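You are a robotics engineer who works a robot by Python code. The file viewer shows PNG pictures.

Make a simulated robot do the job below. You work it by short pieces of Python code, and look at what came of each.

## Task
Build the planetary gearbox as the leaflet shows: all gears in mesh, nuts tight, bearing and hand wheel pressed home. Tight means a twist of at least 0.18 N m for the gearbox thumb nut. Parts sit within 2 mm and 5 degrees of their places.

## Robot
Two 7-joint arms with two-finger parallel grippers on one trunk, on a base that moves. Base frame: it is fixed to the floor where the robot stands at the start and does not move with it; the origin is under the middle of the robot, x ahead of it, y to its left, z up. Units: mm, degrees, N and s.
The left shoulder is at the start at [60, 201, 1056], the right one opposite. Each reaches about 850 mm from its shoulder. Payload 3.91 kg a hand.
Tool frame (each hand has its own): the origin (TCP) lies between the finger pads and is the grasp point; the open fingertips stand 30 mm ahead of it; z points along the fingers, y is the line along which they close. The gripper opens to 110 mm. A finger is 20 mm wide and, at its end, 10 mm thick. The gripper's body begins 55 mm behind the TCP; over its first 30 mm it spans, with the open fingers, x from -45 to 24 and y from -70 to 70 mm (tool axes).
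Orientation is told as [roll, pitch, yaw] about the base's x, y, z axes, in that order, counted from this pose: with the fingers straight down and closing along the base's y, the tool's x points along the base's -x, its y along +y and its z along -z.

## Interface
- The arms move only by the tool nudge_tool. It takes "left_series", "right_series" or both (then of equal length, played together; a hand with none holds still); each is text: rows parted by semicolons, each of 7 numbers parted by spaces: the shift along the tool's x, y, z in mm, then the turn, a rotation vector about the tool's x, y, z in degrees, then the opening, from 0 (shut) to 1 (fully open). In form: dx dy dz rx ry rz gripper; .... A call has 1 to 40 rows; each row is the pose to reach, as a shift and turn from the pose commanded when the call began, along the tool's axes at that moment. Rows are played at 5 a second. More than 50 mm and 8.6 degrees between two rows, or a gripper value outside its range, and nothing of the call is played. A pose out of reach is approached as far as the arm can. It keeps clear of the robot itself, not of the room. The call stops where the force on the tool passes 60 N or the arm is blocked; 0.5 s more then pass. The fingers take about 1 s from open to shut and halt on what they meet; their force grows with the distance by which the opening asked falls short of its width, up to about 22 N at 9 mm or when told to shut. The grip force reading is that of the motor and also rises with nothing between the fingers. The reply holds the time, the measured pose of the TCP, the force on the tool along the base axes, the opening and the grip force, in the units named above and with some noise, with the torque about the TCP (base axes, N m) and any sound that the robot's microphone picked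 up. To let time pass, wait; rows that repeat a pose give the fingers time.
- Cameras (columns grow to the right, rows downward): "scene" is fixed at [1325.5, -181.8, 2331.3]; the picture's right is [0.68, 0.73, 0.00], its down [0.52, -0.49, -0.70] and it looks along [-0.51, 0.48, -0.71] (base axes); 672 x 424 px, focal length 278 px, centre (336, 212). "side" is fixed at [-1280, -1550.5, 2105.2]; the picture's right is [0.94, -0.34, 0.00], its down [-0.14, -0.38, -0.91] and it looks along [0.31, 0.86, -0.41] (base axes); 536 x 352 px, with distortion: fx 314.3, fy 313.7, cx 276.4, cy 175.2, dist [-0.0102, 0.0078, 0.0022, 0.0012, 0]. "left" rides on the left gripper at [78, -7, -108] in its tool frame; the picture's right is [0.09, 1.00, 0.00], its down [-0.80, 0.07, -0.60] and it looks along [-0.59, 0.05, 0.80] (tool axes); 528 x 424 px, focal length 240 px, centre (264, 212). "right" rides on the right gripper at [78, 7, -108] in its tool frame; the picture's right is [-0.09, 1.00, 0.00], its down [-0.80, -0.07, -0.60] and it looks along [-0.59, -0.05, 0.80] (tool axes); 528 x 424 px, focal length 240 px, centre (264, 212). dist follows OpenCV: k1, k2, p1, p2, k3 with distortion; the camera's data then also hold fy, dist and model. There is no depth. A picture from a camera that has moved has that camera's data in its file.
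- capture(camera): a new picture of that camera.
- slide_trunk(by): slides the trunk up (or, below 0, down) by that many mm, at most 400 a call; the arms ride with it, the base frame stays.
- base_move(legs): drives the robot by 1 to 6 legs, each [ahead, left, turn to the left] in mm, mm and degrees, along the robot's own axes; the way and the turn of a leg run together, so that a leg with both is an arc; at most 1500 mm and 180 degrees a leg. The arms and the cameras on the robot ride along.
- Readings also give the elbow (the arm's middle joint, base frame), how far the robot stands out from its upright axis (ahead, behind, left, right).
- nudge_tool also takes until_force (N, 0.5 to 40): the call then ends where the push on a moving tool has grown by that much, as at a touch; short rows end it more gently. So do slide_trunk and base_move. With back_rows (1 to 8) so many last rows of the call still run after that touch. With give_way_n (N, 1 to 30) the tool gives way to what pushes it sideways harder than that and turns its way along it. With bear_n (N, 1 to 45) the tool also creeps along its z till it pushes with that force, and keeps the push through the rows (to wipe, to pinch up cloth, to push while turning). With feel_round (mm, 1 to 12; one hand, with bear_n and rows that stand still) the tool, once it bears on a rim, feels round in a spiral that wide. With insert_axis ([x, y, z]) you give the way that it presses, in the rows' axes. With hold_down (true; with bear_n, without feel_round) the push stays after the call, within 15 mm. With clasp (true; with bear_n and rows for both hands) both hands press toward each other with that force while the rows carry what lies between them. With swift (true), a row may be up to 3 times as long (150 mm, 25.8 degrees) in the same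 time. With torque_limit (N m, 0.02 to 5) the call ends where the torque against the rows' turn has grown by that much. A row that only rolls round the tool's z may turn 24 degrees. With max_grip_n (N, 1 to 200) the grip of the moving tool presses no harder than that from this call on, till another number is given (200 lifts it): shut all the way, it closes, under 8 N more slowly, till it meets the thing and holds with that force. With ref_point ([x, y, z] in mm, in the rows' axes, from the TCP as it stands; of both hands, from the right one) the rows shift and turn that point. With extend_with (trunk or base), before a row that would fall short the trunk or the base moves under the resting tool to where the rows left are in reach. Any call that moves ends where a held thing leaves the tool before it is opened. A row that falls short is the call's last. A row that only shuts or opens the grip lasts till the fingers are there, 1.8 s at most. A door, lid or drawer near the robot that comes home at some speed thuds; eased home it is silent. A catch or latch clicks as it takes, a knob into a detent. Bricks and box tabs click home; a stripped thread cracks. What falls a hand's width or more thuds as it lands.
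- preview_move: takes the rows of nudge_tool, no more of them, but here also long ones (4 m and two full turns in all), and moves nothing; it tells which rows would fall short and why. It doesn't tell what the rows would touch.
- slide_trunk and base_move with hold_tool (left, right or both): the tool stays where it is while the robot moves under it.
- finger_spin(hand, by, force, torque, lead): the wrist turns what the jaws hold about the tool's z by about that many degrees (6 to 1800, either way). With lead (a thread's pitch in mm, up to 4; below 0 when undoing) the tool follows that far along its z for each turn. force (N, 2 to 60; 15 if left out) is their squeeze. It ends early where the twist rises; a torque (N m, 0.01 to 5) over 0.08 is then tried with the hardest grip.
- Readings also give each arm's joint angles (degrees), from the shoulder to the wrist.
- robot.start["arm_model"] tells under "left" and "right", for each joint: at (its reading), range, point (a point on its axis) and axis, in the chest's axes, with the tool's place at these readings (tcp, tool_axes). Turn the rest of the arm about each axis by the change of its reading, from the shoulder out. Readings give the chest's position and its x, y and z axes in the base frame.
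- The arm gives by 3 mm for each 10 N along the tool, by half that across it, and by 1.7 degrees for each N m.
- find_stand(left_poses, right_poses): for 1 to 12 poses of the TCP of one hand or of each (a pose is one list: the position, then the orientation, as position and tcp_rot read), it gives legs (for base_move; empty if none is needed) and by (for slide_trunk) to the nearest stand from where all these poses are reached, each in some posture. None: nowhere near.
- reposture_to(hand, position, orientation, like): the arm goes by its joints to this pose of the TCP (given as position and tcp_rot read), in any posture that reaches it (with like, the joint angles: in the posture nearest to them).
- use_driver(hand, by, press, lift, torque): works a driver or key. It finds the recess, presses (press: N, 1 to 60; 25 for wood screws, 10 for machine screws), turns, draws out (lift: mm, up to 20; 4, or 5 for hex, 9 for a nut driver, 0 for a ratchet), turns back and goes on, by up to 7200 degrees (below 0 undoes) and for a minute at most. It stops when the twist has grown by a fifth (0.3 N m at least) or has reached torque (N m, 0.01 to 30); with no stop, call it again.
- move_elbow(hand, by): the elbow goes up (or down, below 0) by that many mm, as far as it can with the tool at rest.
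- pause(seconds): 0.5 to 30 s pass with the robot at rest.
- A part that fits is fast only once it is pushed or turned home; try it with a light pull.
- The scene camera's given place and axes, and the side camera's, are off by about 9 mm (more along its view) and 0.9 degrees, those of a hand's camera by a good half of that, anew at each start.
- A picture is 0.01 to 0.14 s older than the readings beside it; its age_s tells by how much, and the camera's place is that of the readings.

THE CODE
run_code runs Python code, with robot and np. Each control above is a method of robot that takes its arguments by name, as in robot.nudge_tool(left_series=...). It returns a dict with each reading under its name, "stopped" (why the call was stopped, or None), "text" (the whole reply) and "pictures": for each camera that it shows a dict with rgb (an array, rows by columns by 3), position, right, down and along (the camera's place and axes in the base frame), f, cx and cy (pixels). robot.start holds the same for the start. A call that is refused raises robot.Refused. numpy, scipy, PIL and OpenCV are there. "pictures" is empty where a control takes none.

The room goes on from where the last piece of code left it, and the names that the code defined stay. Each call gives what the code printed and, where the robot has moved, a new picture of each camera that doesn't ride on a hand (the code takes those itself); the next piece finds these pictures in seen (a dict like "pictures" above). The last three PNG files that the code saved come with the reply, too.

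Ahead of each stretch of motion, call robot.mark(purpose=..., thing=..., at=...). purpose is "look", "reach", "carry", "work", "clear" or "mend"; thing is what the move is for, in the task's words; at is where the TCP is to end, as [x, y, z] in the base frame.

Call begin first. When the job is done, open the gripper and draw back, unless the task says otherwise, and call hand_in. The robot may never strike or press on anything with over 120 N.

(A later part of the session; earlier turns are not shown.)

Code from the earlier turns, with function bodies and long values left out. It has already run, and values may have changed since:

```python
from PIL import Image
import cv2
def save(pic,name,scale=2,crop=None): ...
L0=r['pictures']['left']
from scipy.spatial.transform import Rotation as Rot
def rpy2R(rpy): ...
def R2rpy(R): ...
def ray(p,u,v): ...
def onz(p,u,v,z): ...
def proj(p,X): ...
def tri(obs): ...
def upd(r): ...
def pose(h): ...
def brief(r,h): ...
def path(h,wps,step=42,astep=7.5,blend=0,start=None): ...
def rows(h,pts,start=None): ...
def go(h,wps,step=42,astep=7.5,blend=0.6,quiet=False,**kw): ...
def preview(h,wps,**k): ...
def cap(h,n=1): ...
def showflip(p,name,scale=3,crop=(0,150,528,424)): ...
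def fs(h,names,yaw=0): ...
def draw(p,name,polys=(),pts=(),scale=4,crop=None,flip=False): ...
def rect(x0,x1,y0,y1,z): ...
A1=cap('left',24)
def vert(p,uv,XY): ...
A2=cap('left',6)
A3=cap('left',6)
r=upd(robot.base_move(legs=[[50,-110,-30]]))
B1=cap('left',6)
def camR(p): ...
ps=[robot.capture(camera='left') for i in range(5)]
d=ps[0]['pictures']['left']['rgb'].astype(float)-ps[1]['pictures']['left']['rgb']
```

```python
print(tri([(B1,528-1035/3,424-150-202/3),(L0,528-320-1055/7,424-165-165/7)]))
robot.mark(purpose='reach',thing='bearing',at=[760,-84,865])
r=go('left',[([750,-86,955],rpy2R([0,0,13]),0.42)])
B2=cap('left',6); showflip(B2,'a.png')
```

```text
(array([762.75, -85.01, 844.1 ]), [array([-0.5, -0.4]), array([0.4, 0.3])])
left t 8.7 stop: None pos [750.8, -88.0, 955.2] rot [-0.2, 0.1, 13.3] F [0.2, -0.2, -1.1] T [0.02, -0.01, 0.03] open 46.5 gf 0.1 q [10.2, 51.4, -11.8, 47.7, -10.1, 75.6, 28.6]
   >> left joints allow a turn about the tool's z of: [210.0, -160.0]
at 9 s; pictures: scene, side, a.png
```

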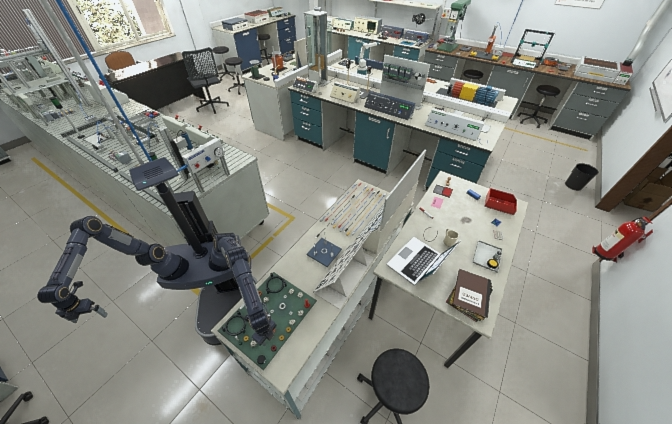

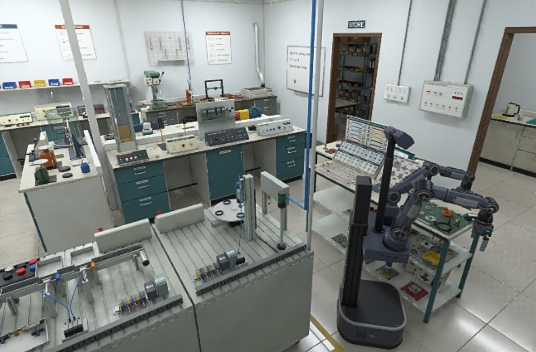

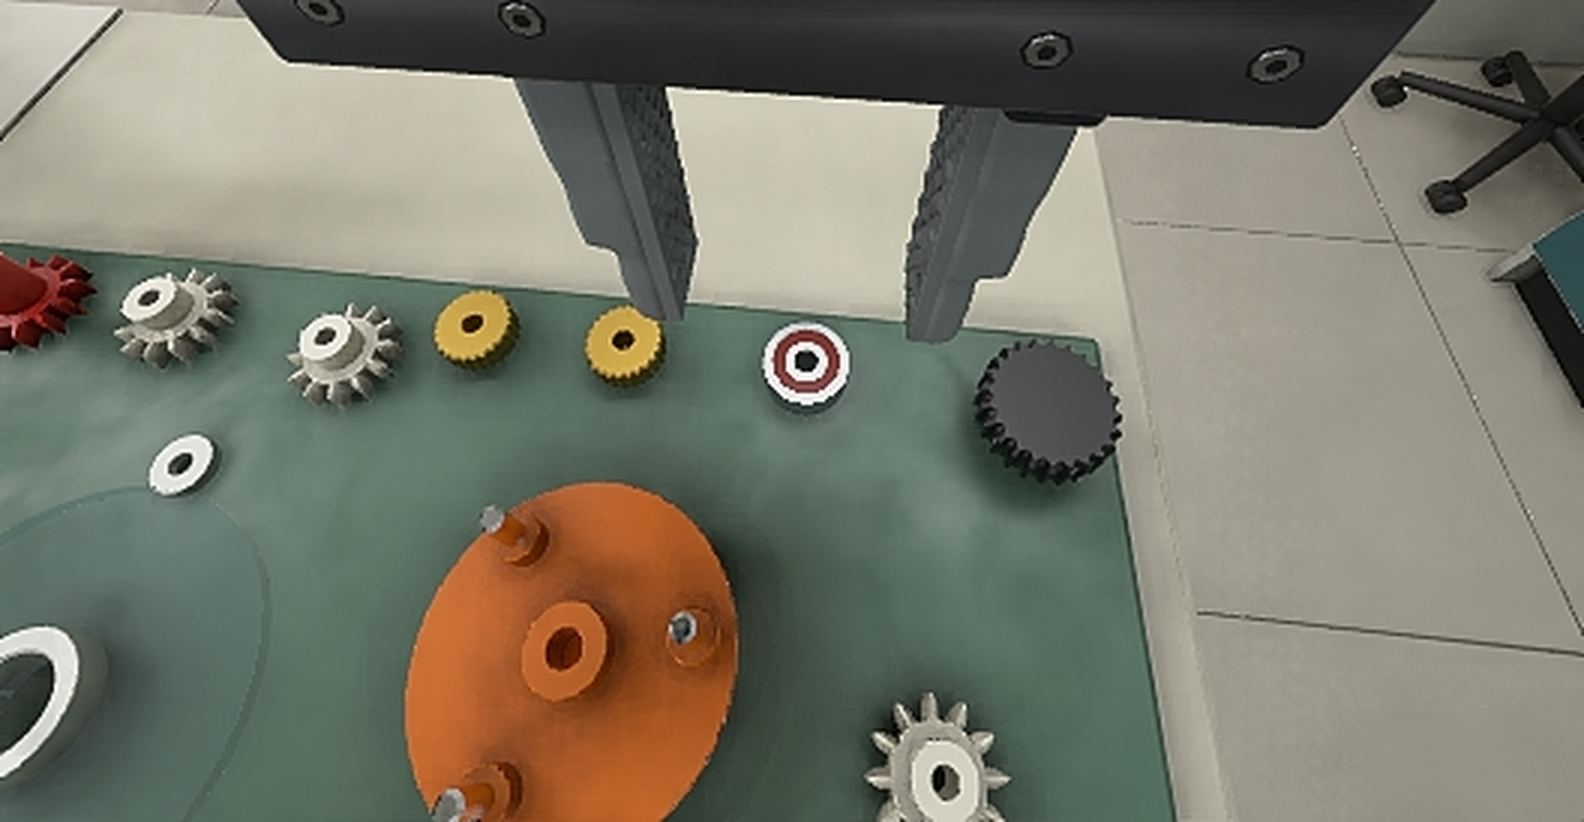

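```python
from scipy.ndimage import map_coordinates, gaussian_filter
from scipy.optimize import least_squares
L0['rgbf']=L0['rgb'].astype(np.float32);L0['hand']='left'
CAL=np.zeros(8)  # w(3) deg, dt(3) mm (camera axes), f scale, k1
def cam(p,cal=None):
    cal=CAL if cal is None else cal
    if '_R' not in p: p['_R']=camR(p); p['_c']=np.array(p['position'],float)
    return p['_R']@Rot.from_rotvec(cal[:3],degrees=True).as_matrix(), p['_c']+p['_R']@cal[3:6], p['f']*(1+cal[6])
def pj(p,X,cal=None):
    R,c,f=cam(p,cal); d=(np.asarray(X,float)-c)@R
    return d[...,:2]/d[...,2:3]*f+[p['cx'],p['cy']]
def rays(p,uv,cal=None):
    R,c,f=cam(p,cal); uv=np.asarray(uv,float)
    d=np.concatenate([(uv-[p['cx'],p['cy']])/f,np.ones(uv.shape[:-1]+(1,))],-1)@R.T
    return c,d
def bp(p,uv,z,cal=None):
    c,d=rays(p,uv,cal); return c+d*((z-c[2])/d[...,2:3])
def fl(x,y,scale=3,crop=(0,150)): return np.array([528-crop[0]-x/scale,424-crop[1]-y/scale])
def tri2(obs):
    A=np.zeros((3,3));b=np.zeros(3)
    for p,uv in obs:
        o,d=rays(p,uv);d=d/np.linalg.norm(d);M=np.eye(3)-np.outer(d,d);A+=M;b+=M@o
    return np.linalg.solve(A,b)
def samp(p,uv):
    im=p['rgbf']; return np.stack([map_coordinates(im[...,k],[uv[...,1]-.5,uv[...,0]-.5],order=3,mode='nearest') for k in range(3)],-1)
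from scipy.ndimage import spline_filter
def samp(p,uv):
    if '_sp' not in p: p['_sp']=[spline_filter(p['rgbf'][...,k].astype(float),3,mode='nearest') for k in range(3)]
    return np.stack([map_coordinates(p['_sp'][k],[uv[...,1]-.5,uv[...,0]-.5],order=3,mode='nearest',prefilter=False) for k in range(3)],-1)
def edges(p,uv,nrm,w=1.5,pol=0,thr=8):
    s=np.arange(-w-.5,w+.51,.1); I=samp(p,uv[:,None]+s[None,:,None]*nrm[:,None])
    G=I[:,10:]-I[:,:-10]; s2=s[5:-5][:G.shape[1]]
    g=np.linalg.norm(G,axis=-1)/1.73
    if pol: g=g*(np.sign(G.sum(-1))==pol)
    i=g.argmax(1); ok=(i>0)&(i<g.shape[1]-1)&(g.max(1)>thr)&(uv[:,0]>2)&(uv[:,0]<526)&(uv[:,1]>2)
    return (uv+s2[i][:,None]*nrm)[ok]
def circ(c,r,a0=0,a1=360,n=60):
    t=np.radians(np.linspace(a0,a1,n)); return np.stack([c[0]+r*np.cos(t),c[1]+r*np.sin(t),c[2]+0*t],1)
def cedges(p,c,r,w=1.5,pol=0,arc=(0,360),thr=8):
    uv=pj(p,circ(c,r,*arc)); n=int(np.clip(np.linalg.norm(np.diff(uv,axis=0),axis=1).sum(),16,150))
    uv=pj(p,circ(c,r,*arc,n)); uo=pj(p,circ(c,r*1.01,*arc,n)); t=pj(p,circ(c,r,arc[0]+.5,arc[1]+.5,n))-uv
    nr=np.stack([t[:,1],-t[:,0]],1); nr/=np.linalg.norm(nr,axis=1)[:,None]; nr*=np.sign(((uo-uv)*nr).sum(1))[:,None]
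    return edges(p,uv,nr,w,pol,thr)
def cres(p,E,c,r,cal=None):
    X=bp(p,E,c[2],cal); d=X[:,:2]-c[:2]; n=np.linalg.norm(d,axis=1)
    R,cc,f=cam(p,cal); sc=f/((np.array(c[:3])-cc)@R[:,2]); return (n-r)*sc
def ledges(p,A,B,w=1.5,pol=0,thr=8):
    a,b=pj(p,A),pj(p,B); n=int(np.clip(np.linalg.norm(b-a)/2,8,60)); uv=np.linspace(a,b,n); t=(b-a)/np.linalg.norm(b-a)
    return edges(p,uv,np.tile([t[1],-t[0]],(n,1)),w,pol,thr)
def lres(p,E,A,B,cal=None):
    a,b=pj(p,A,cal),pj(p,B,cal); t=(b-a)/np.linalg.norm(b-a); return (E-a)@np.array([t[1],-t[0]])
def fit1(p,c,rs,pols=None,w=(3,1.5,1),arc=(0,360),fixr=False):
    """single view fit of concentric circles at fixed z"""
    c=np.array(c,float); rs=np.array(rs,float); pols=pols or [0]*len(rs)
    for ww in w:
        Es=[cedges(p,c,r,ww,po,arc) for r,po in zip(rs,pols)]
        def F(x): return np.concatenate([cres(p,E,np.array([x[0],x[1],c[2]]),r) for E,r in zip(Es,rs if fixr else x[2:])])
        s=least_squares(F,[*c[:2]]+([] if fixr else list(rs)),loss='soft_l1',f_scale=.25); c[:2]=s.x[:2]
        if not fixr: rs=s.x[2:]
    return c,rs,float(np.median(np.abs(s.fun)))
def show(p,name,polys=(),pts=(),scale=6,crop=None,at=None,half=45,E=None):
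    rgb=p['rgb'][::-1,::-1]; H,W=rgb.shape[:2]
    if at is not None:
        q=np.array([W,H])-pj(p,at); hx,hy=(half,half) if np.isscalar(half) else half; crop=(q[0]-hx,q[1]-hy,q[0]+hx,q[1]+hy)
    if crop is None: crop=(0,150,W,H)
    x0,y0,x1,y1=[int(c) for c in crop]; x0=max(x0,0);y0=max(y0,0);x1=min(x1,W);y1=min(y1,H)
    im=cv2.resize(np.ascontiguousarray(rgb[y0:y1,x0:x1]),None,fx=scale,fy=scale,interpolation=cv2.INTER_CUBIC)
    m=lambda uv:((np.array([W,H])-np.atleast_2d(uv))-[x0,y0])*scale-0.5
    for P in polys: cv2.polylines(im,[np.round(m(pj(p,P))*16).astype(np.int32)],False,(255,0,255),1,cv2.LINE_AA,4)
    for P in pts: cv2.circle(im,tuple(np.round(m(pj(p,P))[0]*16).astype(int).tolist()),40,(0,255,255),-1,cv2.LINE_AA,4)
    if E is not None:
        for e in m(E): cv2.circle(im,tuple(np.round(e*16).astype(int).tolist()),20,(0,255,0),-1,cv2.LINE_AA,4)
    if name: Image.fromarray(im).save(name); print(name,'crop',(x0,y0),'scale',scale)
    return im
# features: name -> (views with rough pixel), radii, polarity
fL=lambda x,y: fl(x,y,7,(320,165))
FE={
'bear':([(B1,fl(1035,202)),(B2,fl(806,362))],[13,10,6.5],[-1,1,-1]),
'nut1':([(B1,fl(829,285)),(B2,fl(472,323))],[3],[1]),
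'nut2':([(B1,fl(929,244)),(B2,fl(623,340))],[3],[1]),
'pl4':([(B1,fl(591,390)),(B2,fl(149,299))],[3],[1]),
'pl5':([(B1,fl(749,341)),(B2,fl(325,336))],[3],[1]),
'pl6':([(B1,fl(1270,338)),(B2,fl(944,781))],[3],[1]),
'pl3':([(B1,fl(402,698)),(A3,fl(1542,323)),(L0,fL(227,460))],[3],[1]),
'eye1':([(B1,fl(709,477)),(B2,fl(181,463))],[8,3],[-1,1]),
'eye2':([(B1,fl(948,668)),(L0,fL(892,635))],[8,3],[-1,1]),
'boss':([(B1,fl(769,646)),(L0,fL(665,538))],[15,10],[-1,1]),
'ohub':([(B1,fl(1082,379)),(B2,fl(563,648)),(L0,fL(1148,357))],[4],[1]),
'seat':([(A3,fl(754,410)),(L0,np.array([702,270])/2)],[18,13.5],[-1,1]),
}
CI={}
for k,(obs,rs,po) in FE.items():
    X=tri2(obs); out=[]; o2=[]
    for p,uv in obs:
        c,r,e=fit1(p,bp(p,uv,X[2]),rs,po,w=(2,1.5,1)); out.append((r.round(2),round(e,2))); o2.append((p,pj(p,c),c,r))
    X=tri2([(p,u) for p,u,_,_ in o2]); CI[k]=dict(c=X,r=np.mean([o[3] for o in o2],0),E=[(p,j,cedges(p,c,r[j],1,po[j])) for p,u,c,r in o2 for j in range(len(rs))],pol=po)
    print(k,X,out,[(pj(p,X)-u).round(2) for p,u,_,_ in o2])
```

```text
bear [769.52 -89.36 835.18] [(array([14.15, 11.6 ,  6.72]), 0.1), (array([14.27, 11.2 ,  7.06]), 0.12)] [array([0.29, 0.52]), array([ 0.03, -0.91])]
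nut1 [745.73  22.56 837.31] [(array([3.34]), 0.1), (array([3.46]), 0.05)] [array([0.26, 0.55]), array([ 0.12, -0.83])]
nut2 [756.28 -29.03 837.5 ] [(array([3.3]), 0.12), (array([3.6]), 0.11)] [array([0.3 , 0.59]), array([ 0.09, -0.94])]
pl4 [717.88 130.58 841.02] [(array([3.11]), 0.12), (array([3.15]), 0.11)] [array([0.28, 0.68]), array([ 0.2 , -0.88])]
pl5 [725.02  63.21 841.7 ] [(array([3.14]), 0.16), (array([3.19]), 0.11)] [array([0.3 , 0.66]), array([ 0.18, -0.95])]
pl6 [ 676.96 -153.42  842.72] [(array([3.06]), 0.02), (array([3.28]), 0.07)] [array([0.71, 0.52]), array([-0.34, -1.73])]
pl3 [624.91 193.1  847.46] [(array([3.18]), 0.1), (array([3.02]), 0.13), (array([2.61]), 0.08)] [array([-0.34, -0.16]), array([-0.37, -0.49]), array([0.34, 0.41])]
eye1 [677.77  89.55 826.2 ] [(array([8.97, 3.45]), 0.09), (array([8.97, 3.45]), 0.12)] [array([0.39, 0.78]), array([ 0.32, -1.13])]
eye2 [594.42  17.79 833.16] [(array([8.86, 3.36]), 0.09), (array([8.98, 3.04]), 0.12)] [array([-0.7 , -0.52]), array([0.44, 0.28])]
boss [613.95  76.22 842.93] [(array([16.81, 11.35]), 0.11), (array([16.9 , 11.11]), 0.15)] [array([-0.67, -0.64]), array([0.39, 0.35])]
ohub [671.93 -59.87 862.04] [(array([4.2]), 0.1), (array([4.32]), 0.11), (array([4.12]), 0.14)] [array([-0.76,  0.92]), array([ 0.69, -2.9 ]), array([1.22, 0.3 ])]
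seat [490.66 503.06 832.68] [(array([19.21, 14.82]), 0.11), (array([19.01, 14.81]), 0.11)] [array([ 0.13, -0.46]), array([-0.06,  0.35])]
at 9 s; pictures: none, as the robot has not moved
```

```python
# leaflet plane
K=[tri2([(A1,fl(757,608)),(A2,fl(757,410))]) ] # dummy
c13=tri2([(A1,fl(763,733)),(A2,fl(840,501))]); c7=tri2([(A1,fl(668,375)),(A2,fl(749,224))]); c10=tri2([(A1,fl(1284,430)),(A2,fl(1293,270))]); c11=tri2([(A1,fl(345,592)),(A2,fl(487,398))])
print(c13,c7,c10,c11)
Q=np.array([c13,c7,c10,c11]); o=Q.mean(0); n=np.linalg.svd(Q-o)[2][2]; n*=np.sign(n[2]); e1=np.cross([0,0,1],n); e1/=np.linalg.norm(e1); e2=np.cross(n,e1); print(o,n)
def vis(p,uv):
    # outside gripper mask (open fingers)
    x=(528-uv[...,0])*3; y=(424-uv[...,1]-150)*3
    ok=(x>8)&(x<1576)&(y<814)&(y>60+(x-280)*0.064+10)
    ok&=~((x>280)&(x<570)&(y<315)&(y<60+(x-270)*1.35+10)); ok&=~((x>1045)&(x<1340)&(y<362)&(y<362-(x-1130)*0.9)&(y>110+(1130-x)*1.7-25))
    return ok
def rectify(p,o,e1,e2,xs,ys):
    X=o+xs[None,:,None]*e1+ys[:,None,None]*e2; uv=pj(p,X); return samp(p,uv).mean(-1).astype(np.float32),vis(p,uv)
xs=np.arange(-240,240,.5); ys=np.arange(140,-130,-.5)
RV={k:rectify(p,o,e1,e2,xs,ys) for k,p in dict(A1=A1,A2=A2,A3=A3,L0=L0).items()}
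ims=[np.clip(v[0]*v[1],0,255).astype(np.uint8) for v in RV.values()]
Image.fromarray(np.vstack([np.hstack(ims[:2]),np.hstack(ims[2:])])).save('a.png')
```

```text
[621.25 468.89 887.63] [665.41 527.79 978.38] [704.67 312.06 982.07] [611.02 625.02 899.9 ]
[650.59 483.44 936.99] [-0.86 -0.13  0.5 ]
at 9 s; pictures: a.png
```

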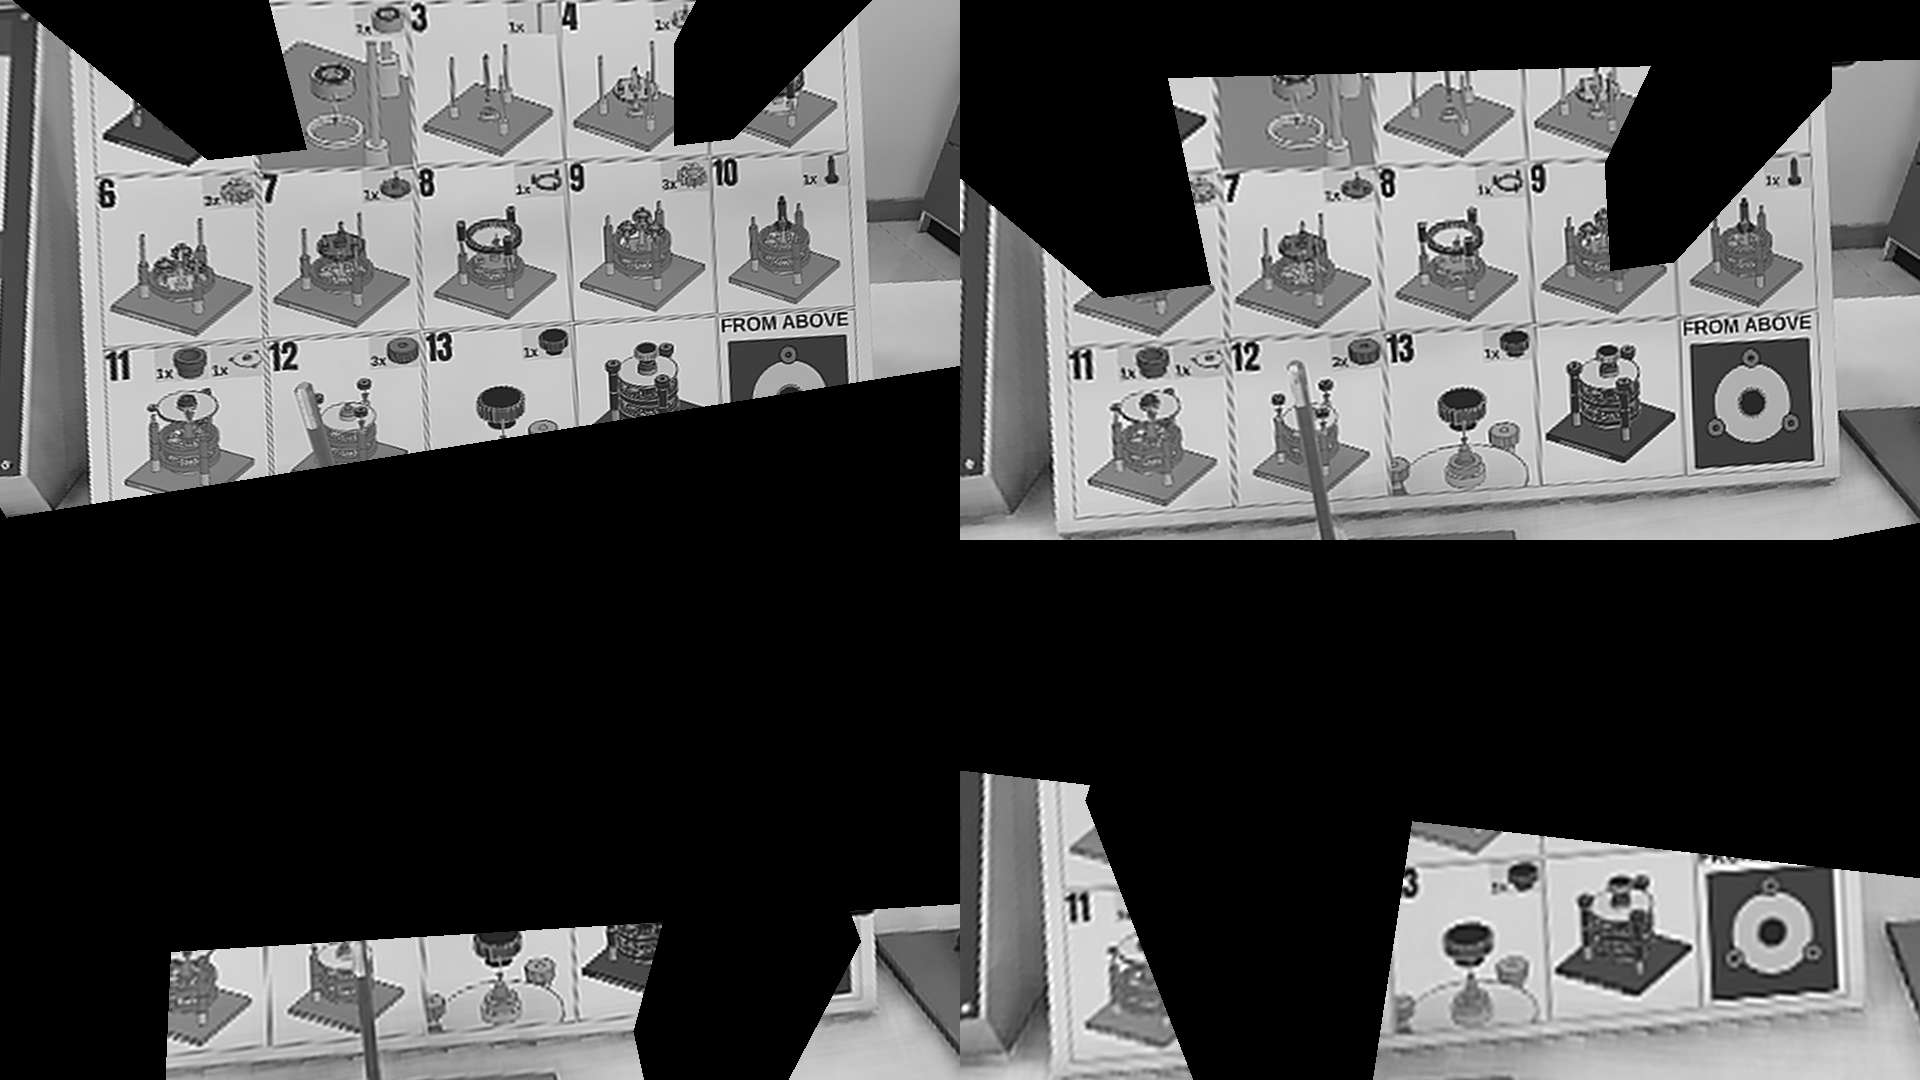

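```python
VW=dict(A1=A1,A2=A2,A3=A3,L0=L0)
def leafmatch(o,n,srch):
    e1=np.cross([0,0,1],n); e1/=np.linalg.norm(e1); e2=np.cross(n,e1)
    RV={k:rectify(p,o,e1,e2,xs,ys) for k,p in VW.items()}
    G={k:cv2.GaussianBlur(v[0],(0,0),2.0 if k!='L0' else 1.0) for k,v in RV.items()}
    m=RV['A2'][1].astype(np.uint8).copy(); m[:,:130]=0;m[:,860:]=0;m[490:]=0; m[350:,310:385]=0
    m=cv2.erode(m,np.ones((45,45),np.uint8))
    fp=cv2.goodFeaturesToTrack(G['A2'],120,0.03,22,mask=m,blockSize=15)[:,0].astype(int); out=[]; h=20
    for x,y in fp:
        if y<h or x<h: continue
        T=G['A2'][y-h:y+h+1,x-h:x+h+1]; ob=[(A2,pj(A2,o+xs[x]*e1+ys[y]*e2))]
        for k in ('A1','A3','L0'):
            y0,x0=max(y-h-srch,0),max(x-h-srch,0); W=G[k][y0:y+h+srch+1,x0:x+h+srch+1]
            if W.shape[0]<=T.shape[0]+2: continue
            C=cv2.matchTemplate(W,T,cv2.TM_CCOEFF_NORMED); j,i=np.unravel_index(C.argmax(),C.shape)
            if C.max()<.9 or not(0<j<C.shape[0]-1 and 0<i<C.shape[1]-1): continue
            if not RV[k][1][y0+j:y0+j+2*h+1,x0+i:x0+i+2*h+1].all(): continue
            dx=.5*(C[j,i-1]-C[j,i+1])/(C[j,i-1]-2*C[j,i]+C[j,i+1]); dy=.5*(C[j-1,i]-C[j+1,i])/(C[j-1,i]-2*C[j,i]+C[j+1,i])
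            ob.append((VW[k],pj(VW[k],o+(xs[0]+.5*(x0+i+h+dx))*e1+(ys[0]-.5*(y0+j+h+dy))*e2)))
        if len(ob)>1: out.append(ob)
    return out
def onplane(p,uv,o,n,cal=None):
    c,d=rays(p,uv,cal); return c+d*(((o-c)@n)/(d@n))[...,None]
def planeof(x): 
    az,el=np.radians(x[0]),np.radians(x[1]); n=np.array([-np.cos(az)*np.cos(el),-np.sin(az)*np.cos(el),np.sin(el)]); return np.array([x[2],483,937.]),n
def leafres(M,x,cal):
    o,n=planeof(x); R=[]
    for k,p in VW.items():
        a=[(ob[0][1],uv) for ob in M for q,uv in ob[1:] if q is p]
        if a: a=np.array(a); R.append((pj(p,onplane(A2,a[:,0],o,n,cal),cal)-a[:,1]).ravel())
    return np.concatenate(R)
def circ_pts(CI):
    # centre observations of each circle feature per view
    O={}
    for k,f in CI.items():
        O[k]=[]
        for p in {id(e[0]):e[0] for e in f['E']}.values():
            Es=[(j,E) for q,j,E in f['E'] if q is p]; z=f['c'][2]
            F=lambda x: np.concatenate([cres(p,E,np.array([x[0],x[1],z]),x[2+j]) for j,E in Es])
            s=least_squares(F,[*f['c'][:2],*f['r']],loss='soft_l1',f_scale=.25); O[k].append((p,pj(p,[s.x[0],s.x[1],z])))
    return O
def bundle(M,O,xl,free=6):
    ks=list(O); x0=np.concatenate([CAL[:free],xl,*[CI[k]['c'] for k in ks]])
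    def F(x):
        cal=np.zeros(8);cal[:free]=x[:free]; X=x[free+3:].reshape(-1,3)
        return np.concatenate([leafres(M,x[free:free+3],cal)*.5]+[pj(p,X[i],cal)-uv for i,k in enumerate(ks) for p,uv in O[k]]+[cal[:3]/.5*.1,cal[3:6]/4*.1])
    s=least_squares(F,x0,loss='soft_l1',f_scale=.15); C=np.linalg.inv(s.jac.T@s.jac)*.1**2
    CAL[:free]=s.x[:free]
    for i,k in enumerate(ks): CI[k]['c']=s.x[free+3+3*i:][:3]
    print('cal',CAL,'sd',np.sqrt(np.diag(C))[:free],'leaf',s.x[free:free+3],'med',np.median(np.abs(s.fun)),len(M))
    return s.x[free:free+3]
xl=np.array([13.5,30,650.])
for it,sr in enumerate((25,10,6)):
    M=leafmatch(*planeof(xl),sr); O=circ_pts(CI); xl=bundle(M,O,xl)
for k in O: print(k,CI[k]['c'],[(pj(p,CI[k]['c'])-uv).round(2) for p,uv in O[k]])
o_,n_=planeof(xl)
for k,p in VW.items():
    a=[(ob[0][1],uv) for ob in M for q,uv in ob[1:] if q is p]
    if a: a=np.array(a); e=pj(p,onplane(A2,a[:,0],o_,n_))-a[:,1]; print(k,len(a),e.mean(0),e.std(0))
```

```text
cal [ 0.04  0.47 -0.09  0.83  2.13  0.32  0.    0.  ] sd [0.06 0.04 0.03 0.25 0.47 0.18] leaf [ 15.55  25.33 656.96] med 0.10683215370428911 102
cal [ 0.04  0.61 -0.04  0.18  2.42  0.51  0.    0.  ] sd [0.06 0.05 0.03 0.28 0.45 0.19] leaf [ 15.9   25.77 657.52] med 0.10783898870361952 106
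cal [ 0.08  0.59 -0.06  0.25  2.51  0.41  0.    0.  ] sd [0.06 0.05 0.03 0.28 0.46 0.2 ] leaf [ 15.83  25.9  657.24] med 0.10614930914032072 104
bear [771.72 -85.85 835.62] [array([-0.01, -0.02]), array([-0.  ,  0.01])]
nut1 [746.73  25.73 839.57] [array([-0.02, -0.05]), array([-0.  ,  0.04])]
nut2 [757.86 -25.58 838.88] [array([0.02, 0.04]), array([ 0.  , -0.03])]
pl4 [718.05 132.69 844.83] [array([0.02, 0.04]), array([ 0.  , -0.04])]
pl5 [725.75  65.96 844.61] [array([0.01, 0.03]), array([ 0.  , -0.02])]
pl6 [ 679.4  -150.59  843.21] [array([-0.29, -0.25]), array([0.01, 0.12])]
pl3 [627.3  197.55 845.37] [array([0.09, 0.23]), array([-0.09, -1.05]), array([ 0.15, -0.1 ])]
eye1 [678.45  91.79 829.77] [array([0., 0.]), array([-0., -0.])]
eye2 [597.84  19.82 829.7 ] [array([0.16, 0.06]), array([-0.78, -0.36])]
boss [617.43  79.12 838.9 ] [array([0.1 , 0.06]), array([-0.16, -0.38])]
ohub [674.52 -56.49 861.15] [array([ 0.07, -0.16]), array([-0.02,  0.07]), array([-0.89, -0.01])]
seat [489.89 505.72 839.8 ] [array([ 0.03, -0.14]), array([-0.01,  0.65])]
A1 88 [-0.38 -0.12] [0.3  0.16]
A3 12 [-1.51 -0.7 ] [0.26 0.36]
L0 25 [0.03 0.01] [0.18 0.31]
at 9 s; pictures: none, as the robot has not moved
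```

```python
for p in (L0,A1,A2,A3,B1,B2):
    cam(p); p['_R0']=p['_R'].copy(); p['_c0']=p['_c'].copy()
def setoff(p,d,piv=np.array([500,300,900.])):
    Q=Rot.from_rotvec(d[3:],degrees=True).as_matrix(); p['_R']=Q@p['_R0']; p['_c']=piv+Q@(p['_c0']-piv)+d[:3]
def bundle2(M,O,xl,mode,free=6):
    ks=list(O); no={'none':0,'pre':6,'each':36}[mode]; x0=np.concatenate([CAL[:free],xl,np.zeros(no),*[CI[k]['c'] for k in ks]])
    def F(x):
        cal=np.zeros(8);cal[:free]=x[:free]; X=x[free+3+no:].reshape(-1,3); d=x[free+3:free+3+no]; pr=[]
        for i,p in enumerate((L0,A1,A2,A3,B1,B2)):
            setoff(p,d if mode=='pre' and i<4 else d[6*i:6*i+6] if mode=='each' else np.zeros(6),p['_c0'] if mode=='each' else np.array([500,300,900.]))
        if mode=='pre': pr=[d/[3,3,.5,.05,.05,.3]*.1]
        if mode=='each': pr=[d/np.tile([.4,.4,.4,.1,.1,.1],6)*.1]
        return np.concatenate([leafres(M,x[free:free+3],cal)*.4]+[pj(p,X[i],cal)-uv for i,k in enumerate(ks) for p,uv in O[k]]+[cal[:3]/.5*.1,cal[3:6]/4*.1]+pr)
    s=least_squares(F,x0,loss='soft_l1',f_scale=.3); F(s.x); C=np.linalg.inv(s.jac.T@s.jac)*.1**2
    cal=np.zeros(8);cal[:free]=s.x[:free]
    print(mode,'cal',cal.round(4).tolist(),'sd',np.sqrt(np.diag(C))[:free],'leaf',s.x[free:free+3],'cost',s.cost,'\n off',s.x[free+3:free+3+no].reshape(-1,6))
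    X=s.x[free+3+no:].reshape(-1,3)
    print({k:(X[i].round(1).tolist(),round(max(np.abs(pj(p,X[i],cal)-uv).max() for p,uv in O[k]),2)) for i,k in enumerate(ks)})
    o_,n_=planeof(s.x[free:free+3])
    for k,p in VW.items():
        a=[(ob[0][1],uv) for ob in M for q,uv in ob[1:] if q is p]
        if a: a=np.array(a); e=pj(p,onplane(A2,a[:,0],o_,n_,cal),cal)-a[:,1]; print('  ',k,len(a),e.mean(0),e.std(0))
    return cal
bundle2(M,O,xl,'none',7);bundle2(M,O,xl,'pre');bundle2(M,O,xl,'each');
for p in (L0,A1,A2,A3,B1,B2): setoff(p,np.zeros(6))
for p in (L0,A1,A2,A3,B1,B2):
    s=p['state']; Rt=rpy2R(s['left_tcp_rot']); t=np.array(s['left_position'])
    print(Rt.T@(p['position']-t), Rot.from_matrix(Rt.T@camR(p)).as_rotvec(degrees=True),p['f'],p.get('age_s'))
```

```text
none cal [-0.0217, 0.5589, -0.0048, 0.8461, 2.6832, 1.5933, -0.0037, 0.0] sd [0.04 0.03 0.03 0.24 0.46 0.46 0.  ] leaf [ 15.75  24.44 657.48] cost 4.488243050536407 
 off []
{'bear': ([771.8, -85.3, 836.7], np.float64(0.05)), 'nut1': ([747.2, 26.1, 840.3], np.float64(0.09)), 'nut2': ([758.2, -25.2, 839.7], np.float64(0.0)), 'pl4': ([718.7, 132.9, 845.4], np.float64(0.02)), 'pl5': ([726.3, 66.3, 845.2], np.float64(0.0)), 'pl6': ([679.9, -149.5, 844.3], np.float64(0.09)), 'pl3': ([628.3, 197.8, 845.6], np.float64(0.55)), 'eye1': ([679.2, 92.1, 830.3], np.float64(0.0)), 'eye2': ([598.7, 20.2, 829.4], np.float64(0.29)), 'boss': ([618.3, 79.5, 839.7], np.float64(0.09)), 'ohub': ([675.2, -55.9, 861.5], np.float64(0.33)), 'seat': ([490.5, 506.5, 839.4], np.float64(0.38))}
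   A1 88 [-0.47 -0.17] [0.38 0.17]
   A3 12 [-1.23 -0.51] [0.24 0.35]
   L0 25 [ 0.02 -0.07] [0.2  0.33]
pre cal [-0.5465, 0.8919, -0.1065, -2.6017, 2.4842, 2.2255, 0.0, 0.0] sd [0.05 0.04 0.03 0.28 0.41 0.17] leaf [ 16.13  26.07 653.63] cost 3.0216175638521428 
 off [[-5.45 -2.41  1.91 -0.07 -0.03  0.17]]
{'bear': ([774.5, -86.6, 838.1], np.float64(0.15)), 'nut1': ([749.6, 23.9, 841.6], np.float64(0.08)), 'nut2': ([760.7, -27.0, 841.0], np.float64(0.04)), 'pl4': ([720.7, 130.1, 847.0], np.float64(0.14)), 'pl5': ([728.6, 63.9, 846.5], np.float64(0.06)), 'pl6': ([683.4, -150.9, 844.9], np.float64(0.09)), 'pl3': ([630.2, 194.6, 845.2], np.float64(0.17)), 'eye1': ([681.7, 89.4, 831.6], np.float64(0.09)), 'eye2': ([601.8, 17.3, 829.5], np.float64(0.03)), 'boss': ([620.9, 76.4, 839.9], np.float64(0.04)), 'ohub': ([678.1, -58.1, 862.2], np.float64(0.06)), 'seat': ([488.6, 503.4, 840.1], np.float64(0.16))}
   A1 88 [-0.16  0.  ] [0.18 0.19]
   A3 12 [-1.76 -0.1 ] [0.12 0.52]
   L0 25 [0.11 0.01] [0.18 0.31]
each cal [-0.1513, 0.2667, -0.02, 2.7619, 2.4327, 0.4765, 0.0, 0.0] sd [0.19 0.08 0.1  1.44 0.86 0.95] leaf [ 13.75  29.48 673.55] cost 0.1785747618021809 
 off [[ 0.01  0.07  0.11  0.03 -0.    0.03]
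 [ 0.42 -0.5  -0.08  0.   -0.06 -0.07]
 [-0.53  0.43  0.19  0.01  0.05  0.04]
 [ 0.05 -0.06 -0.17 -0.04  0.02  0.02]
 [ 0.04  0.01 -0.2   0.01  0.   -0.04]
 [-0.01  0.02  0.16  0.03 -0.03  0.02]]
{'bear': ([771.3, -84.6, 838.4], np.float64(0.01)), 'nut1': ([747.2, 26.4, 841.4], np.float64(0.07)), 'nut2': ([757.9, -24.7, 841.1], np.float64(0.03)), 'pl4': ([719.1, 133.0, 845.9], np.float64(0.01)), 'pl5': ([726.5, 66.5, 846.0], np.float64(0.0)), 'pl6': ([679.6, -148.2, 846.1], np.float64(0.01)), 'pl3': ([628.8, 197.5, 846.7], np.float64(0.03)), 'eye1': ([679.7, 92.4, 830.8], np.float64(0.01)), 'eye2': ([599.0, 21.1, 831.4], np.float64(0.08)), 'boss': ([618.6, 80.0, 841.4], np.float64(0.03)), 'ohub': ([675.0, -55.1, 863.2], np.float64(0.05)), 'seat': ([491.6, 507.1, 837.6], np.float64(0.01))}
   A1 88 [-0. -0.] [0.07 0.09]
   A3 12 [-0.   -0.01] [0.07 0.06]
   L0 25 [0.01 0.  ] [0.06 0.06]
[  77.68   -7.34 -109.06] [-29.53 -26.99  81.73] 240.1 0.023
[  78.05   -7.13 -109.78] [-29.45 -26.87  81.79] 240.1 0.04
[  77.4    -7.56 -108.45] [-29.35 -27.08  81.78] 240.1 0.034
[  78.13   -6.93 -109.24] [-29.5  -27.14  81.74] 240.1 0.05
[  77.41   -8.81 -109.68] [-29.37 -26.88  81.75] 240.1 0.05
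[  77.21   -8.89 -107.94] [-29.54 -27.03  81.87] 240.1 0.034
at 9 s; pictures: none, as the robot has not moved
```

```python
CAL[:]=bundle2(M,O,xl,'each')
xl=np.array([13.75,29.5,673.55])
for it in range(2):
    M=leafmatch(*planeof(xl),6); O=circ_pts(CI); CAL[:]=bundle2(M,O,xl,'each')
MR=Rot.from_rotvec([-29.47,-26.99,81.77],degrees=True).as_matrix(); Mt=np.array([77.7,-7.3,-109.0])
def toolof(p):
    cam(p); R=p.get('_R0',p['_R'])@MR.T; return p.get('_c0',p['_c'])-R@Mt,R
TP={'_R':MR,'_c':Mt,'f':240.1,'cx':264.,'cy':212.}   # camera in tool frame
def intool(p): 
    q=dict(TP); q['rgb']=p['rgb'];q['rgbf']=p['rgbf']; return q
def fingers(op):
    out=[]
    for s in (-1,1):
        y=s*op/2; out.append(np.array([[10,y,-30],[10,y,30],[-10,y,30],[-10,y,-30]],float)); out.append(np.array([[10,y,30],[10,y+s*10,30],[10,y+s*10,0]],float))
    return out
show(intool(B2),'a.png',fingers(46.5),crop=(160,170,370,280),scale=8)
show(intool(A3),'b.png',fingers(110),crop=(90,160,460,280),scale=5);
```

```text
each cal [-0.1513, 0.2667, -0.02, 2.7619, 2.4327, 0.4765, 0.0, 0.0] sd [0.19 0.08 0.1  1.44 0.86 0.95] leaf [ 13.75  29.48 673.55] cost 0.1785747618021809 
 off [[ 0.01  0.07  0.11  0.03 -0.    0.03]
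 [ 0.42 -0.5  -0.08  0.   -0.06 -0.07]
 [-0.53  0.43  0.19  0.01  0.05  0.04]
 [ 0.05 -0.06 -0.17 -0.04  0.02  0.02]
 [ 0.04  0.01 -0.2   0.01  0.   -0.04]
 [-0.01  0.02  0.16  0.03 -0.03  0.02]]
{'bear': ([771.3, -84.6, 838.4], np.float64(0.01)), 'nut1': ([747.2, 26.4, 841.4], np.float64(0.07)), 'nut2': ([757.9, -24.7, 841.1], np.float64(0.03)), 'pl4': ([719.1, 133.0, 845.9], np.float64(0.01)), 'pl5': ([726.5, 66.5, 846.0], np.float64(0.0)), 'pl6': ([679.6, -148.2, 846.1], np.float64(0.01)), 'pl3': ([628.8, 197.5, 846.7], np.float64(0.03)), 'eye1': ([679.7, 92.4, 830.8], np.float64(0.01)), 'eye2': ([599.0, 21.1, 831.4], np.float64(0.08)), 'boss': ([618.6, 80.0, 841.4], np.float64(0.03)), 'ohub': ([675.0, -55.1, 863.2], np.float64(0.05)), 'seat': ([491.6, 507.1, 837.6], np.float64(0.01))}
   A1 88 [-0. -0.] [0.07 0.09]
   A3 12 [-0.   -0.01] [0.07 0.06]
   L0 25 [0.01 0.  ] [0.06 0.06]
each cal [-0.161, 0.2735, -0.0151, 2.6605, 2.2704, 0.4707, 0.0, 0.0] sd [0.19 0.09 0.1  1.45 0.92 0.95] leaf [ 13.76  29.58 673.5 ] cost 0.13299519622002343 
 off [[-0.    0.09  0.12  0.03  0.    0.03]
 [ 0.42 -0.52 -0.07  0.   -0.05 -0.07]
 [-0.52  0.43  0.17  0.01  0.05  0.04]
 [ 0.05 -0.05 -0.17 -0.04  0.02  0.01]
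 [ 0.05  0.01 -0.2   0.01  0.   -0.04]
 [-0.01  0.03  0.15  0.03 -0.03  0.02]]
{'bear': ([771.3, -84.7, 838.3], np.float64(0.01)), 'nut1': ([747.1, 26.3, 841.2], np.float64(0.07)), 'nut2': ([757.9, -24.8, 841.0], np.float64(0.03)), 'pl4': ([719.0, 132.9, 845.8], np.float64(0.01)), 'pl5': ([726.4, 66.5, 845.9], np.float64(0.0)), 'pl6': ([679.5, -148.3, 845.9], np.float64(0.01)), 'pl3': ([628.7, 197.4, 846.6], np.float64(0.03)), 'eye1': ([679.6, 92.3, 830.7], np.float64(0.01)), 'eye2': ([598.9, 21.0, 831.3], np.float64(0.08)), 'boss': ([618.5, 79.9, 841.3], np.float64(0.02)), 'ohub': ([675.0, -55.2, 863.0], np.float64(0.05)), 'seat': ([491.4, 507.0, 837.7], np.float64(0.01))}
   A1 89 [-0. -0.] [0.06 0.07]
   A3 7 [-0.01 -0.01] [0.05 0.07]
   L0 22 [0.01 0.  ] [0.03 0.04]
each cal [-0.1607, 0.2737, -0.0158, 2.657, 2.2712, 0.466, 0.0, 0.0] sd [0.19 0.09 0.1  1.45 0.92 0.95] leaf [ 13.75  29.64 673.6 ] cost 0.13560703332491175 
 off [[-0.    0.09  0.12  0.03  0.    0.03]
 [ 0.43 -0.52 -0.07  0.   -0.05 -0.07]
 [-0.53  0.43  0.17  0.    0.05  0.04]
 [ 0.05 -0.05 -0.18 -0.03  0.02  0.01]
 [ 0.05  0.01 -0.2   0.01  0.   -0.04]
 [-0.01  0.03  0.15  0.03 -0.03  0.02]]
{'bear': ([771.3, -84.7, 838.3], np.float64(0.01)), 'nut1': ([747.1, 26.3, 841.2], np.float64(0.07)), 'nut2': ([757.9, -24.8, 840.9], np.float64(0.03)), 'pl4': ([719.0, 132.9, 845.8], np.float64(0.01)), 'pl5': ([726.4, 66.5, 845.9], np.float64(0.0)), 'pl6': ([679.5, -148.3, 845.9], np.float64(0.01)), 'pl3': ([628.7, 197.4, 846.6], np.float64(0.03)), 'eye1': ([679.6, 92.3, 830.7], np.float64(0.01)), 'eye2': ([598.9, 21.0, 831.3], np.float64(0.08)), 'boss': ([618.5, 79.9, 841.3], np.float64(0.02)), 'ohub': ([675.0, -55.2, 863.0], np.float64(0.05)), 'seat': ([491.4, 507.0, 837.8], np.float64(0.01))}
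   A1 88 [-0. -0.] [0.06 0.07]
   A3 7 [-0.01 -0.01] [0.05 0.07]
   L0 22 [0.01 0.  ] [0.04 0.04]
a.png crop (160, 170) scale 8
b.png crop (90, 160) scale 5
at 9 s; pictures: a.png, b.png
```

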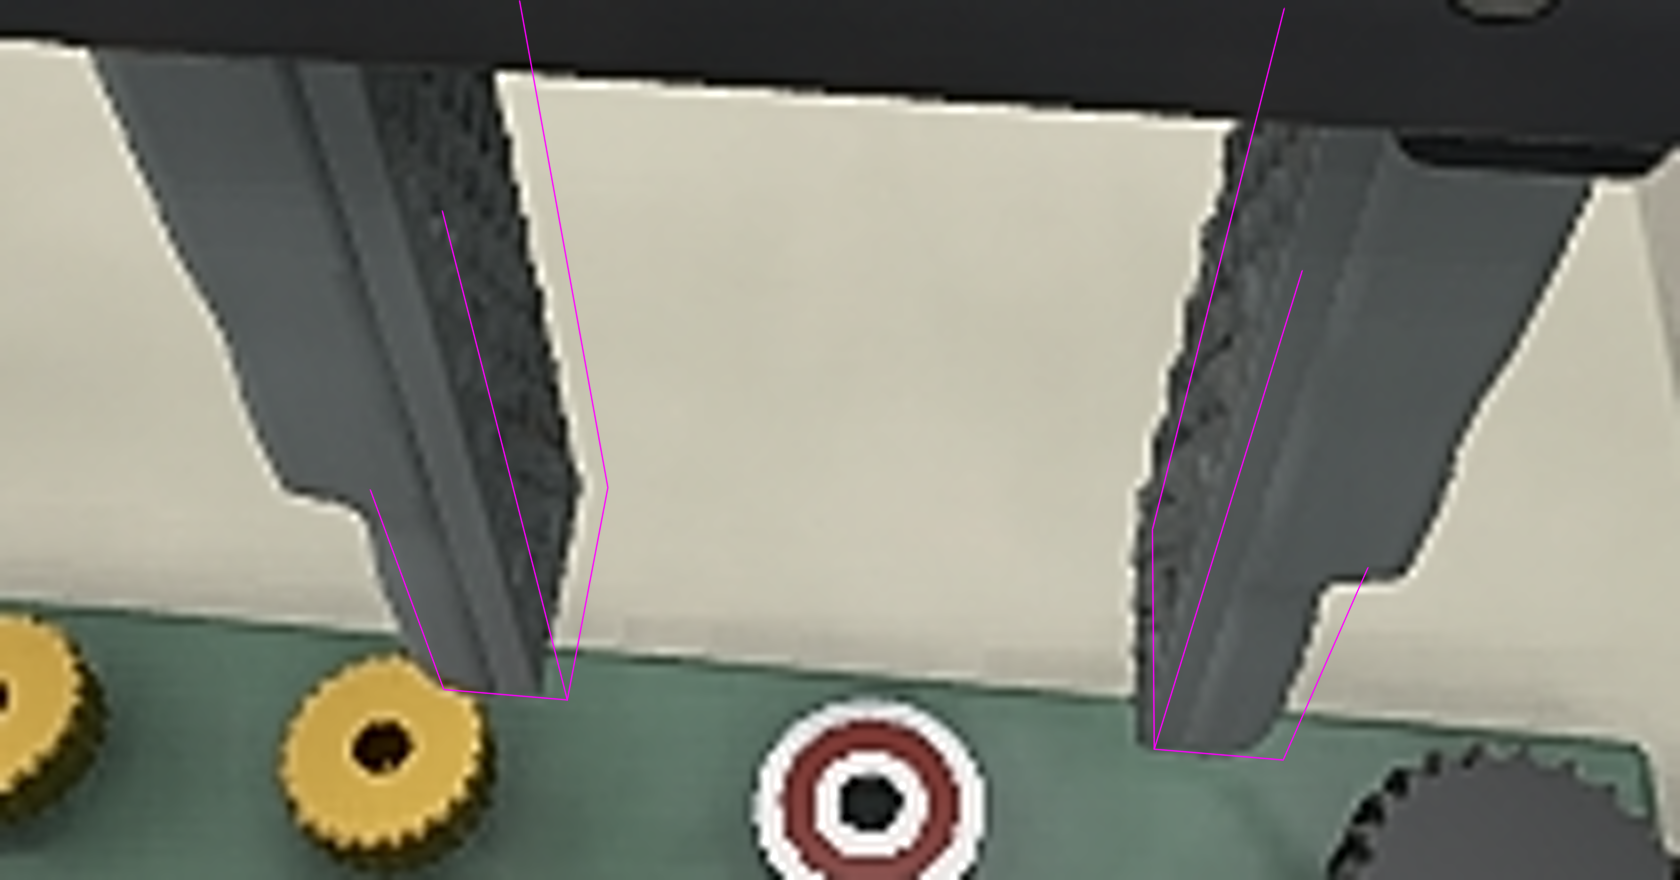

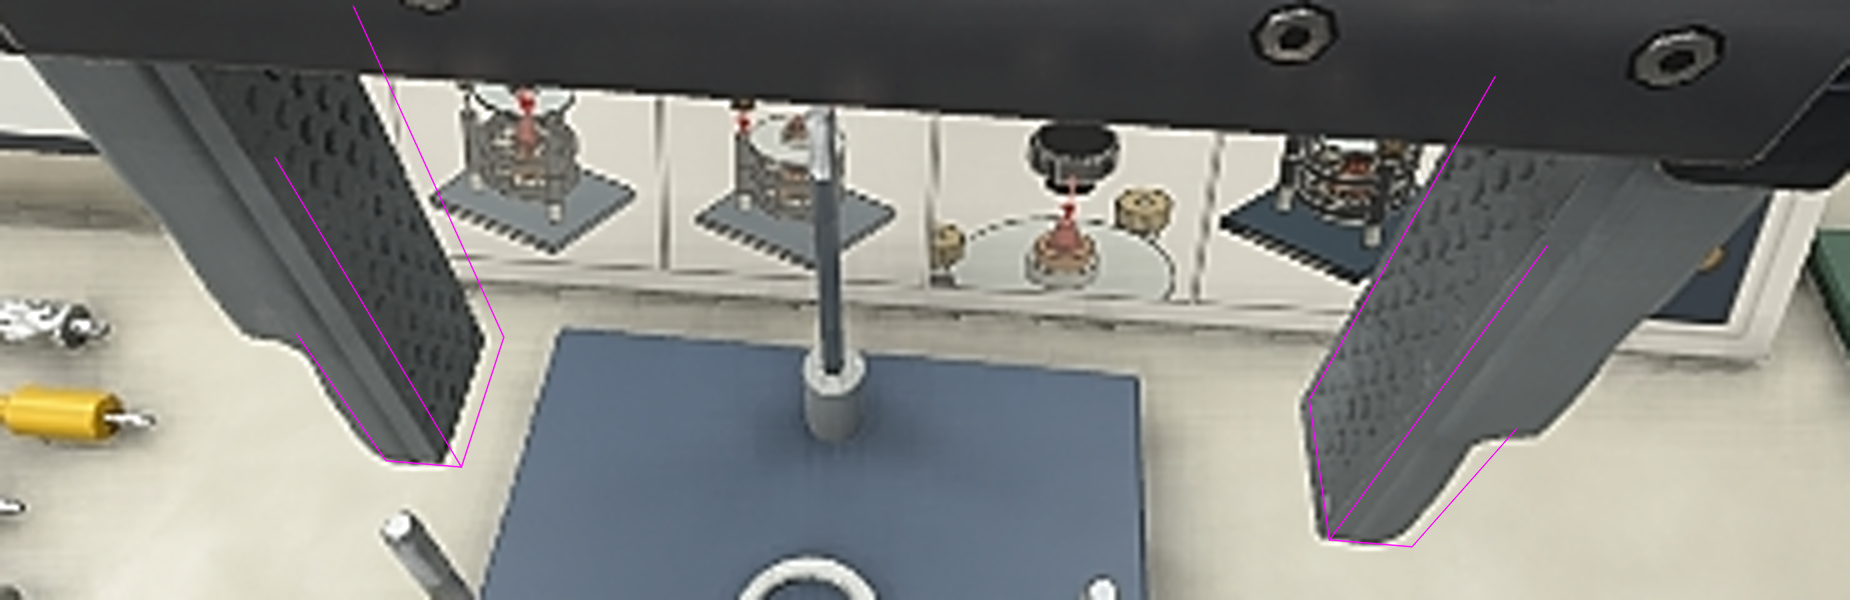

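```python
Mt=np.array([77.7,-7.3,-108.5]); TP['_c']=Mt
def fing_lines(op):
    L=[]
    for s in (-1,1):
        y=s*op/2
        L+= [([7,y,30],[-7,y,30]),([-10,y,26],[-10,y,0]),([10,y+s*1.5,30],[10,y+s*5.5,30])]
    return [(np.array(a,float),np.array(b,float)) for a,b in L]
FB=[(intool(B2),46.2),(intool(A3),110),(intool(B1),110)]
c2=CAL.copy(); CAL[3]-=1.7
FED=[[ledges(q,a,b,2) for a,b in fing_lines(op)] for q,op in FB]; CAL[:]=c2
def fres(cal,e): return np.array([np.median(lres(q,E,a,b,cal)) for (q,op),Es in zip(FB,FED) for E,(a,b) in zip(Es,fing_lines(op+e))])
print(fres(CAL,0).reshape(-1,6))
VIEWS=[L0,A1,A2,A3,B1,B2]
def bundle3(M,O,xl):
    ks=list(O); no=6*len(VIEWS); x0=np.concatenate([CAL[:6],xl,[0],np.zeros(no),*[CI[k]['c'] for k in ks]])
    def F(x):
        cal=np.zeros(8);cal[:6]=x[:6]; X=x[10+no:].reshape(-1,3); d=x[10:10+no]
        for i,p in enumerate(VIEWS): setoff(p,d[6*i:6*i+6],p['_c0'])
        return np.concatenate([leafres(M,x[6:9],cal)*.4]+[pj(p,X[i],cal)-uv for i,k in enumerate(ks) for p,uv in O[k]]+[cal[:3]/.5*.1,cal[3:6]/4*.1,d/np.tile([.4,.4,.4,.07,.07,.07],len(VIEWS))*.1,fres(cal,x[9])*.15])
    s=least_squares(F,x0,loss='soft_l1',f_scale=.3); F(s.x); C=np.linalg.inv(s.jac.T@s.jac)*.1**2
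    CAL[:6]=s.x[:6]; X=s.x[10+no:].reshape(-1,3)
    print('cal',CAL,'sd',np.sqrt(np.diag(C))[:6],'leaf',s.x[6:9],'gap',s.x[9],'cost',s.cost,'\n off',s.x[10:10+no].reshape(-1,6)); print(fres(CAL,s.x[9]).reshape(-1,6))
    for i,k in enumerate(ks): CI[k]['c']=X[i]
    print({k:(X[i].round(1).tolist(),float(round(max(np.abs(pj(p,X[i])-uv).max() for p,uv in O[k]),2))) for i,k in enumerate(ks)})
bundle3(M,O,xl)
for p in (B1,B2): print(fit1(p,CI['bear']['c'],[14,11.3,7,4.2],[-1,1,-1,1],w=(1.5,1)))
print(fit1(A3,CI['seat']['c'],[19,14.8],[-1,1],w=(1.5,1)))
show(B2,'a.png',[circ(CI['bear']['c'],14),circ(CI['bear']['c']-[0,0,10],14)],at=CI['bear']['c'],half=30,scale=14)
show(A3,'b.png',at=CI['seat']['c'],half=(90,70),scale=8);
```

```text
[[ 2.09  2.06 -0.52  3.48  4.07  0.62]
 [ 2.29  1.43 -0.33  3.1   3.8   0.52]
 [ 2.28  1.51 -0.93  3.07  3.8   0.52]]
cal [-0.16  0.29  0.    0.75  2.57  0.18  0.    0.  ] sd [0.16 0.07 0.07 0.25 0.47 0.67] leaf [ 13.83  29.68 672.92] gap 1.2269962331516937 cost 0.16133392680577402 
 off [[ 0.05  0.16  0.07  0.03 -0.    0.02]
 [ 0.5  -0.55 -0.01  0.01 -0.05 -0.07]
 [-0.57  0.42  0.13  0.    0.04  0.03]
 [-0.13 -0.1  -0.16 -0.04  0.03  0.01]
 [ 0.35  0.1  -0.19  0.02 -0.04 -0.02]
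 [-0.21 -0.06  0.17  0.    0.    0.03]]
[[ 0.06  0.17  0.11 -0.07  0.1  -0.02]
 [ 0.21 -0.21  0.3  -0.09  0.18 -0.13]
 [ 0.16 -0.23 -0.3  -0.11  0.18 -0.13]]
{'bear': ([771.7, -86.5, 838.4], 0.02), 'nut1': ([747.5, 24.6, 841.3], 0.08), 'nut2': ([758.3, -26.5, 841.0], 0.02), 'pl4': ([719.4, 131.4, 845.9], 0.01), 'pl5': ([726.8, 64.8, 846.0], 0.0), 'pl6': ([679.9, -150.3, 845.9], 0.01), 'pl3': ([628.9, 195.8, 847.1], 0.02), 'eye1': ([679.9, 90.8, 830.8], 0.01), 'eye2': ([599.1, 19.4, 831.6], 0.09), 'boss': ([618.7, 78.3, 841.6], 0.02), 'ohub': ([675.3, -57.0, 863.1], 0.06), 'seat': ([491.6, 505.2, 838.7], 0.01)}
(array([771.76, -86.46, 838.39]), array([14.07, 11.52,  6.69,  4.07]), 0.10866119916113456)
(array([771.71, -86.47, 838.39]), array([14.2 , 11.15,  7.02,  3.89]), 0.12183617151547083)
(array([491.65, 505.16, 838.66]), array([18.9 , 14.58]), 0.11784593736477247)
a.png crop (238, 240) scale 14
b.png crop (161, 216) scale 8
at 9 s; pictures: a.png, b.png
```

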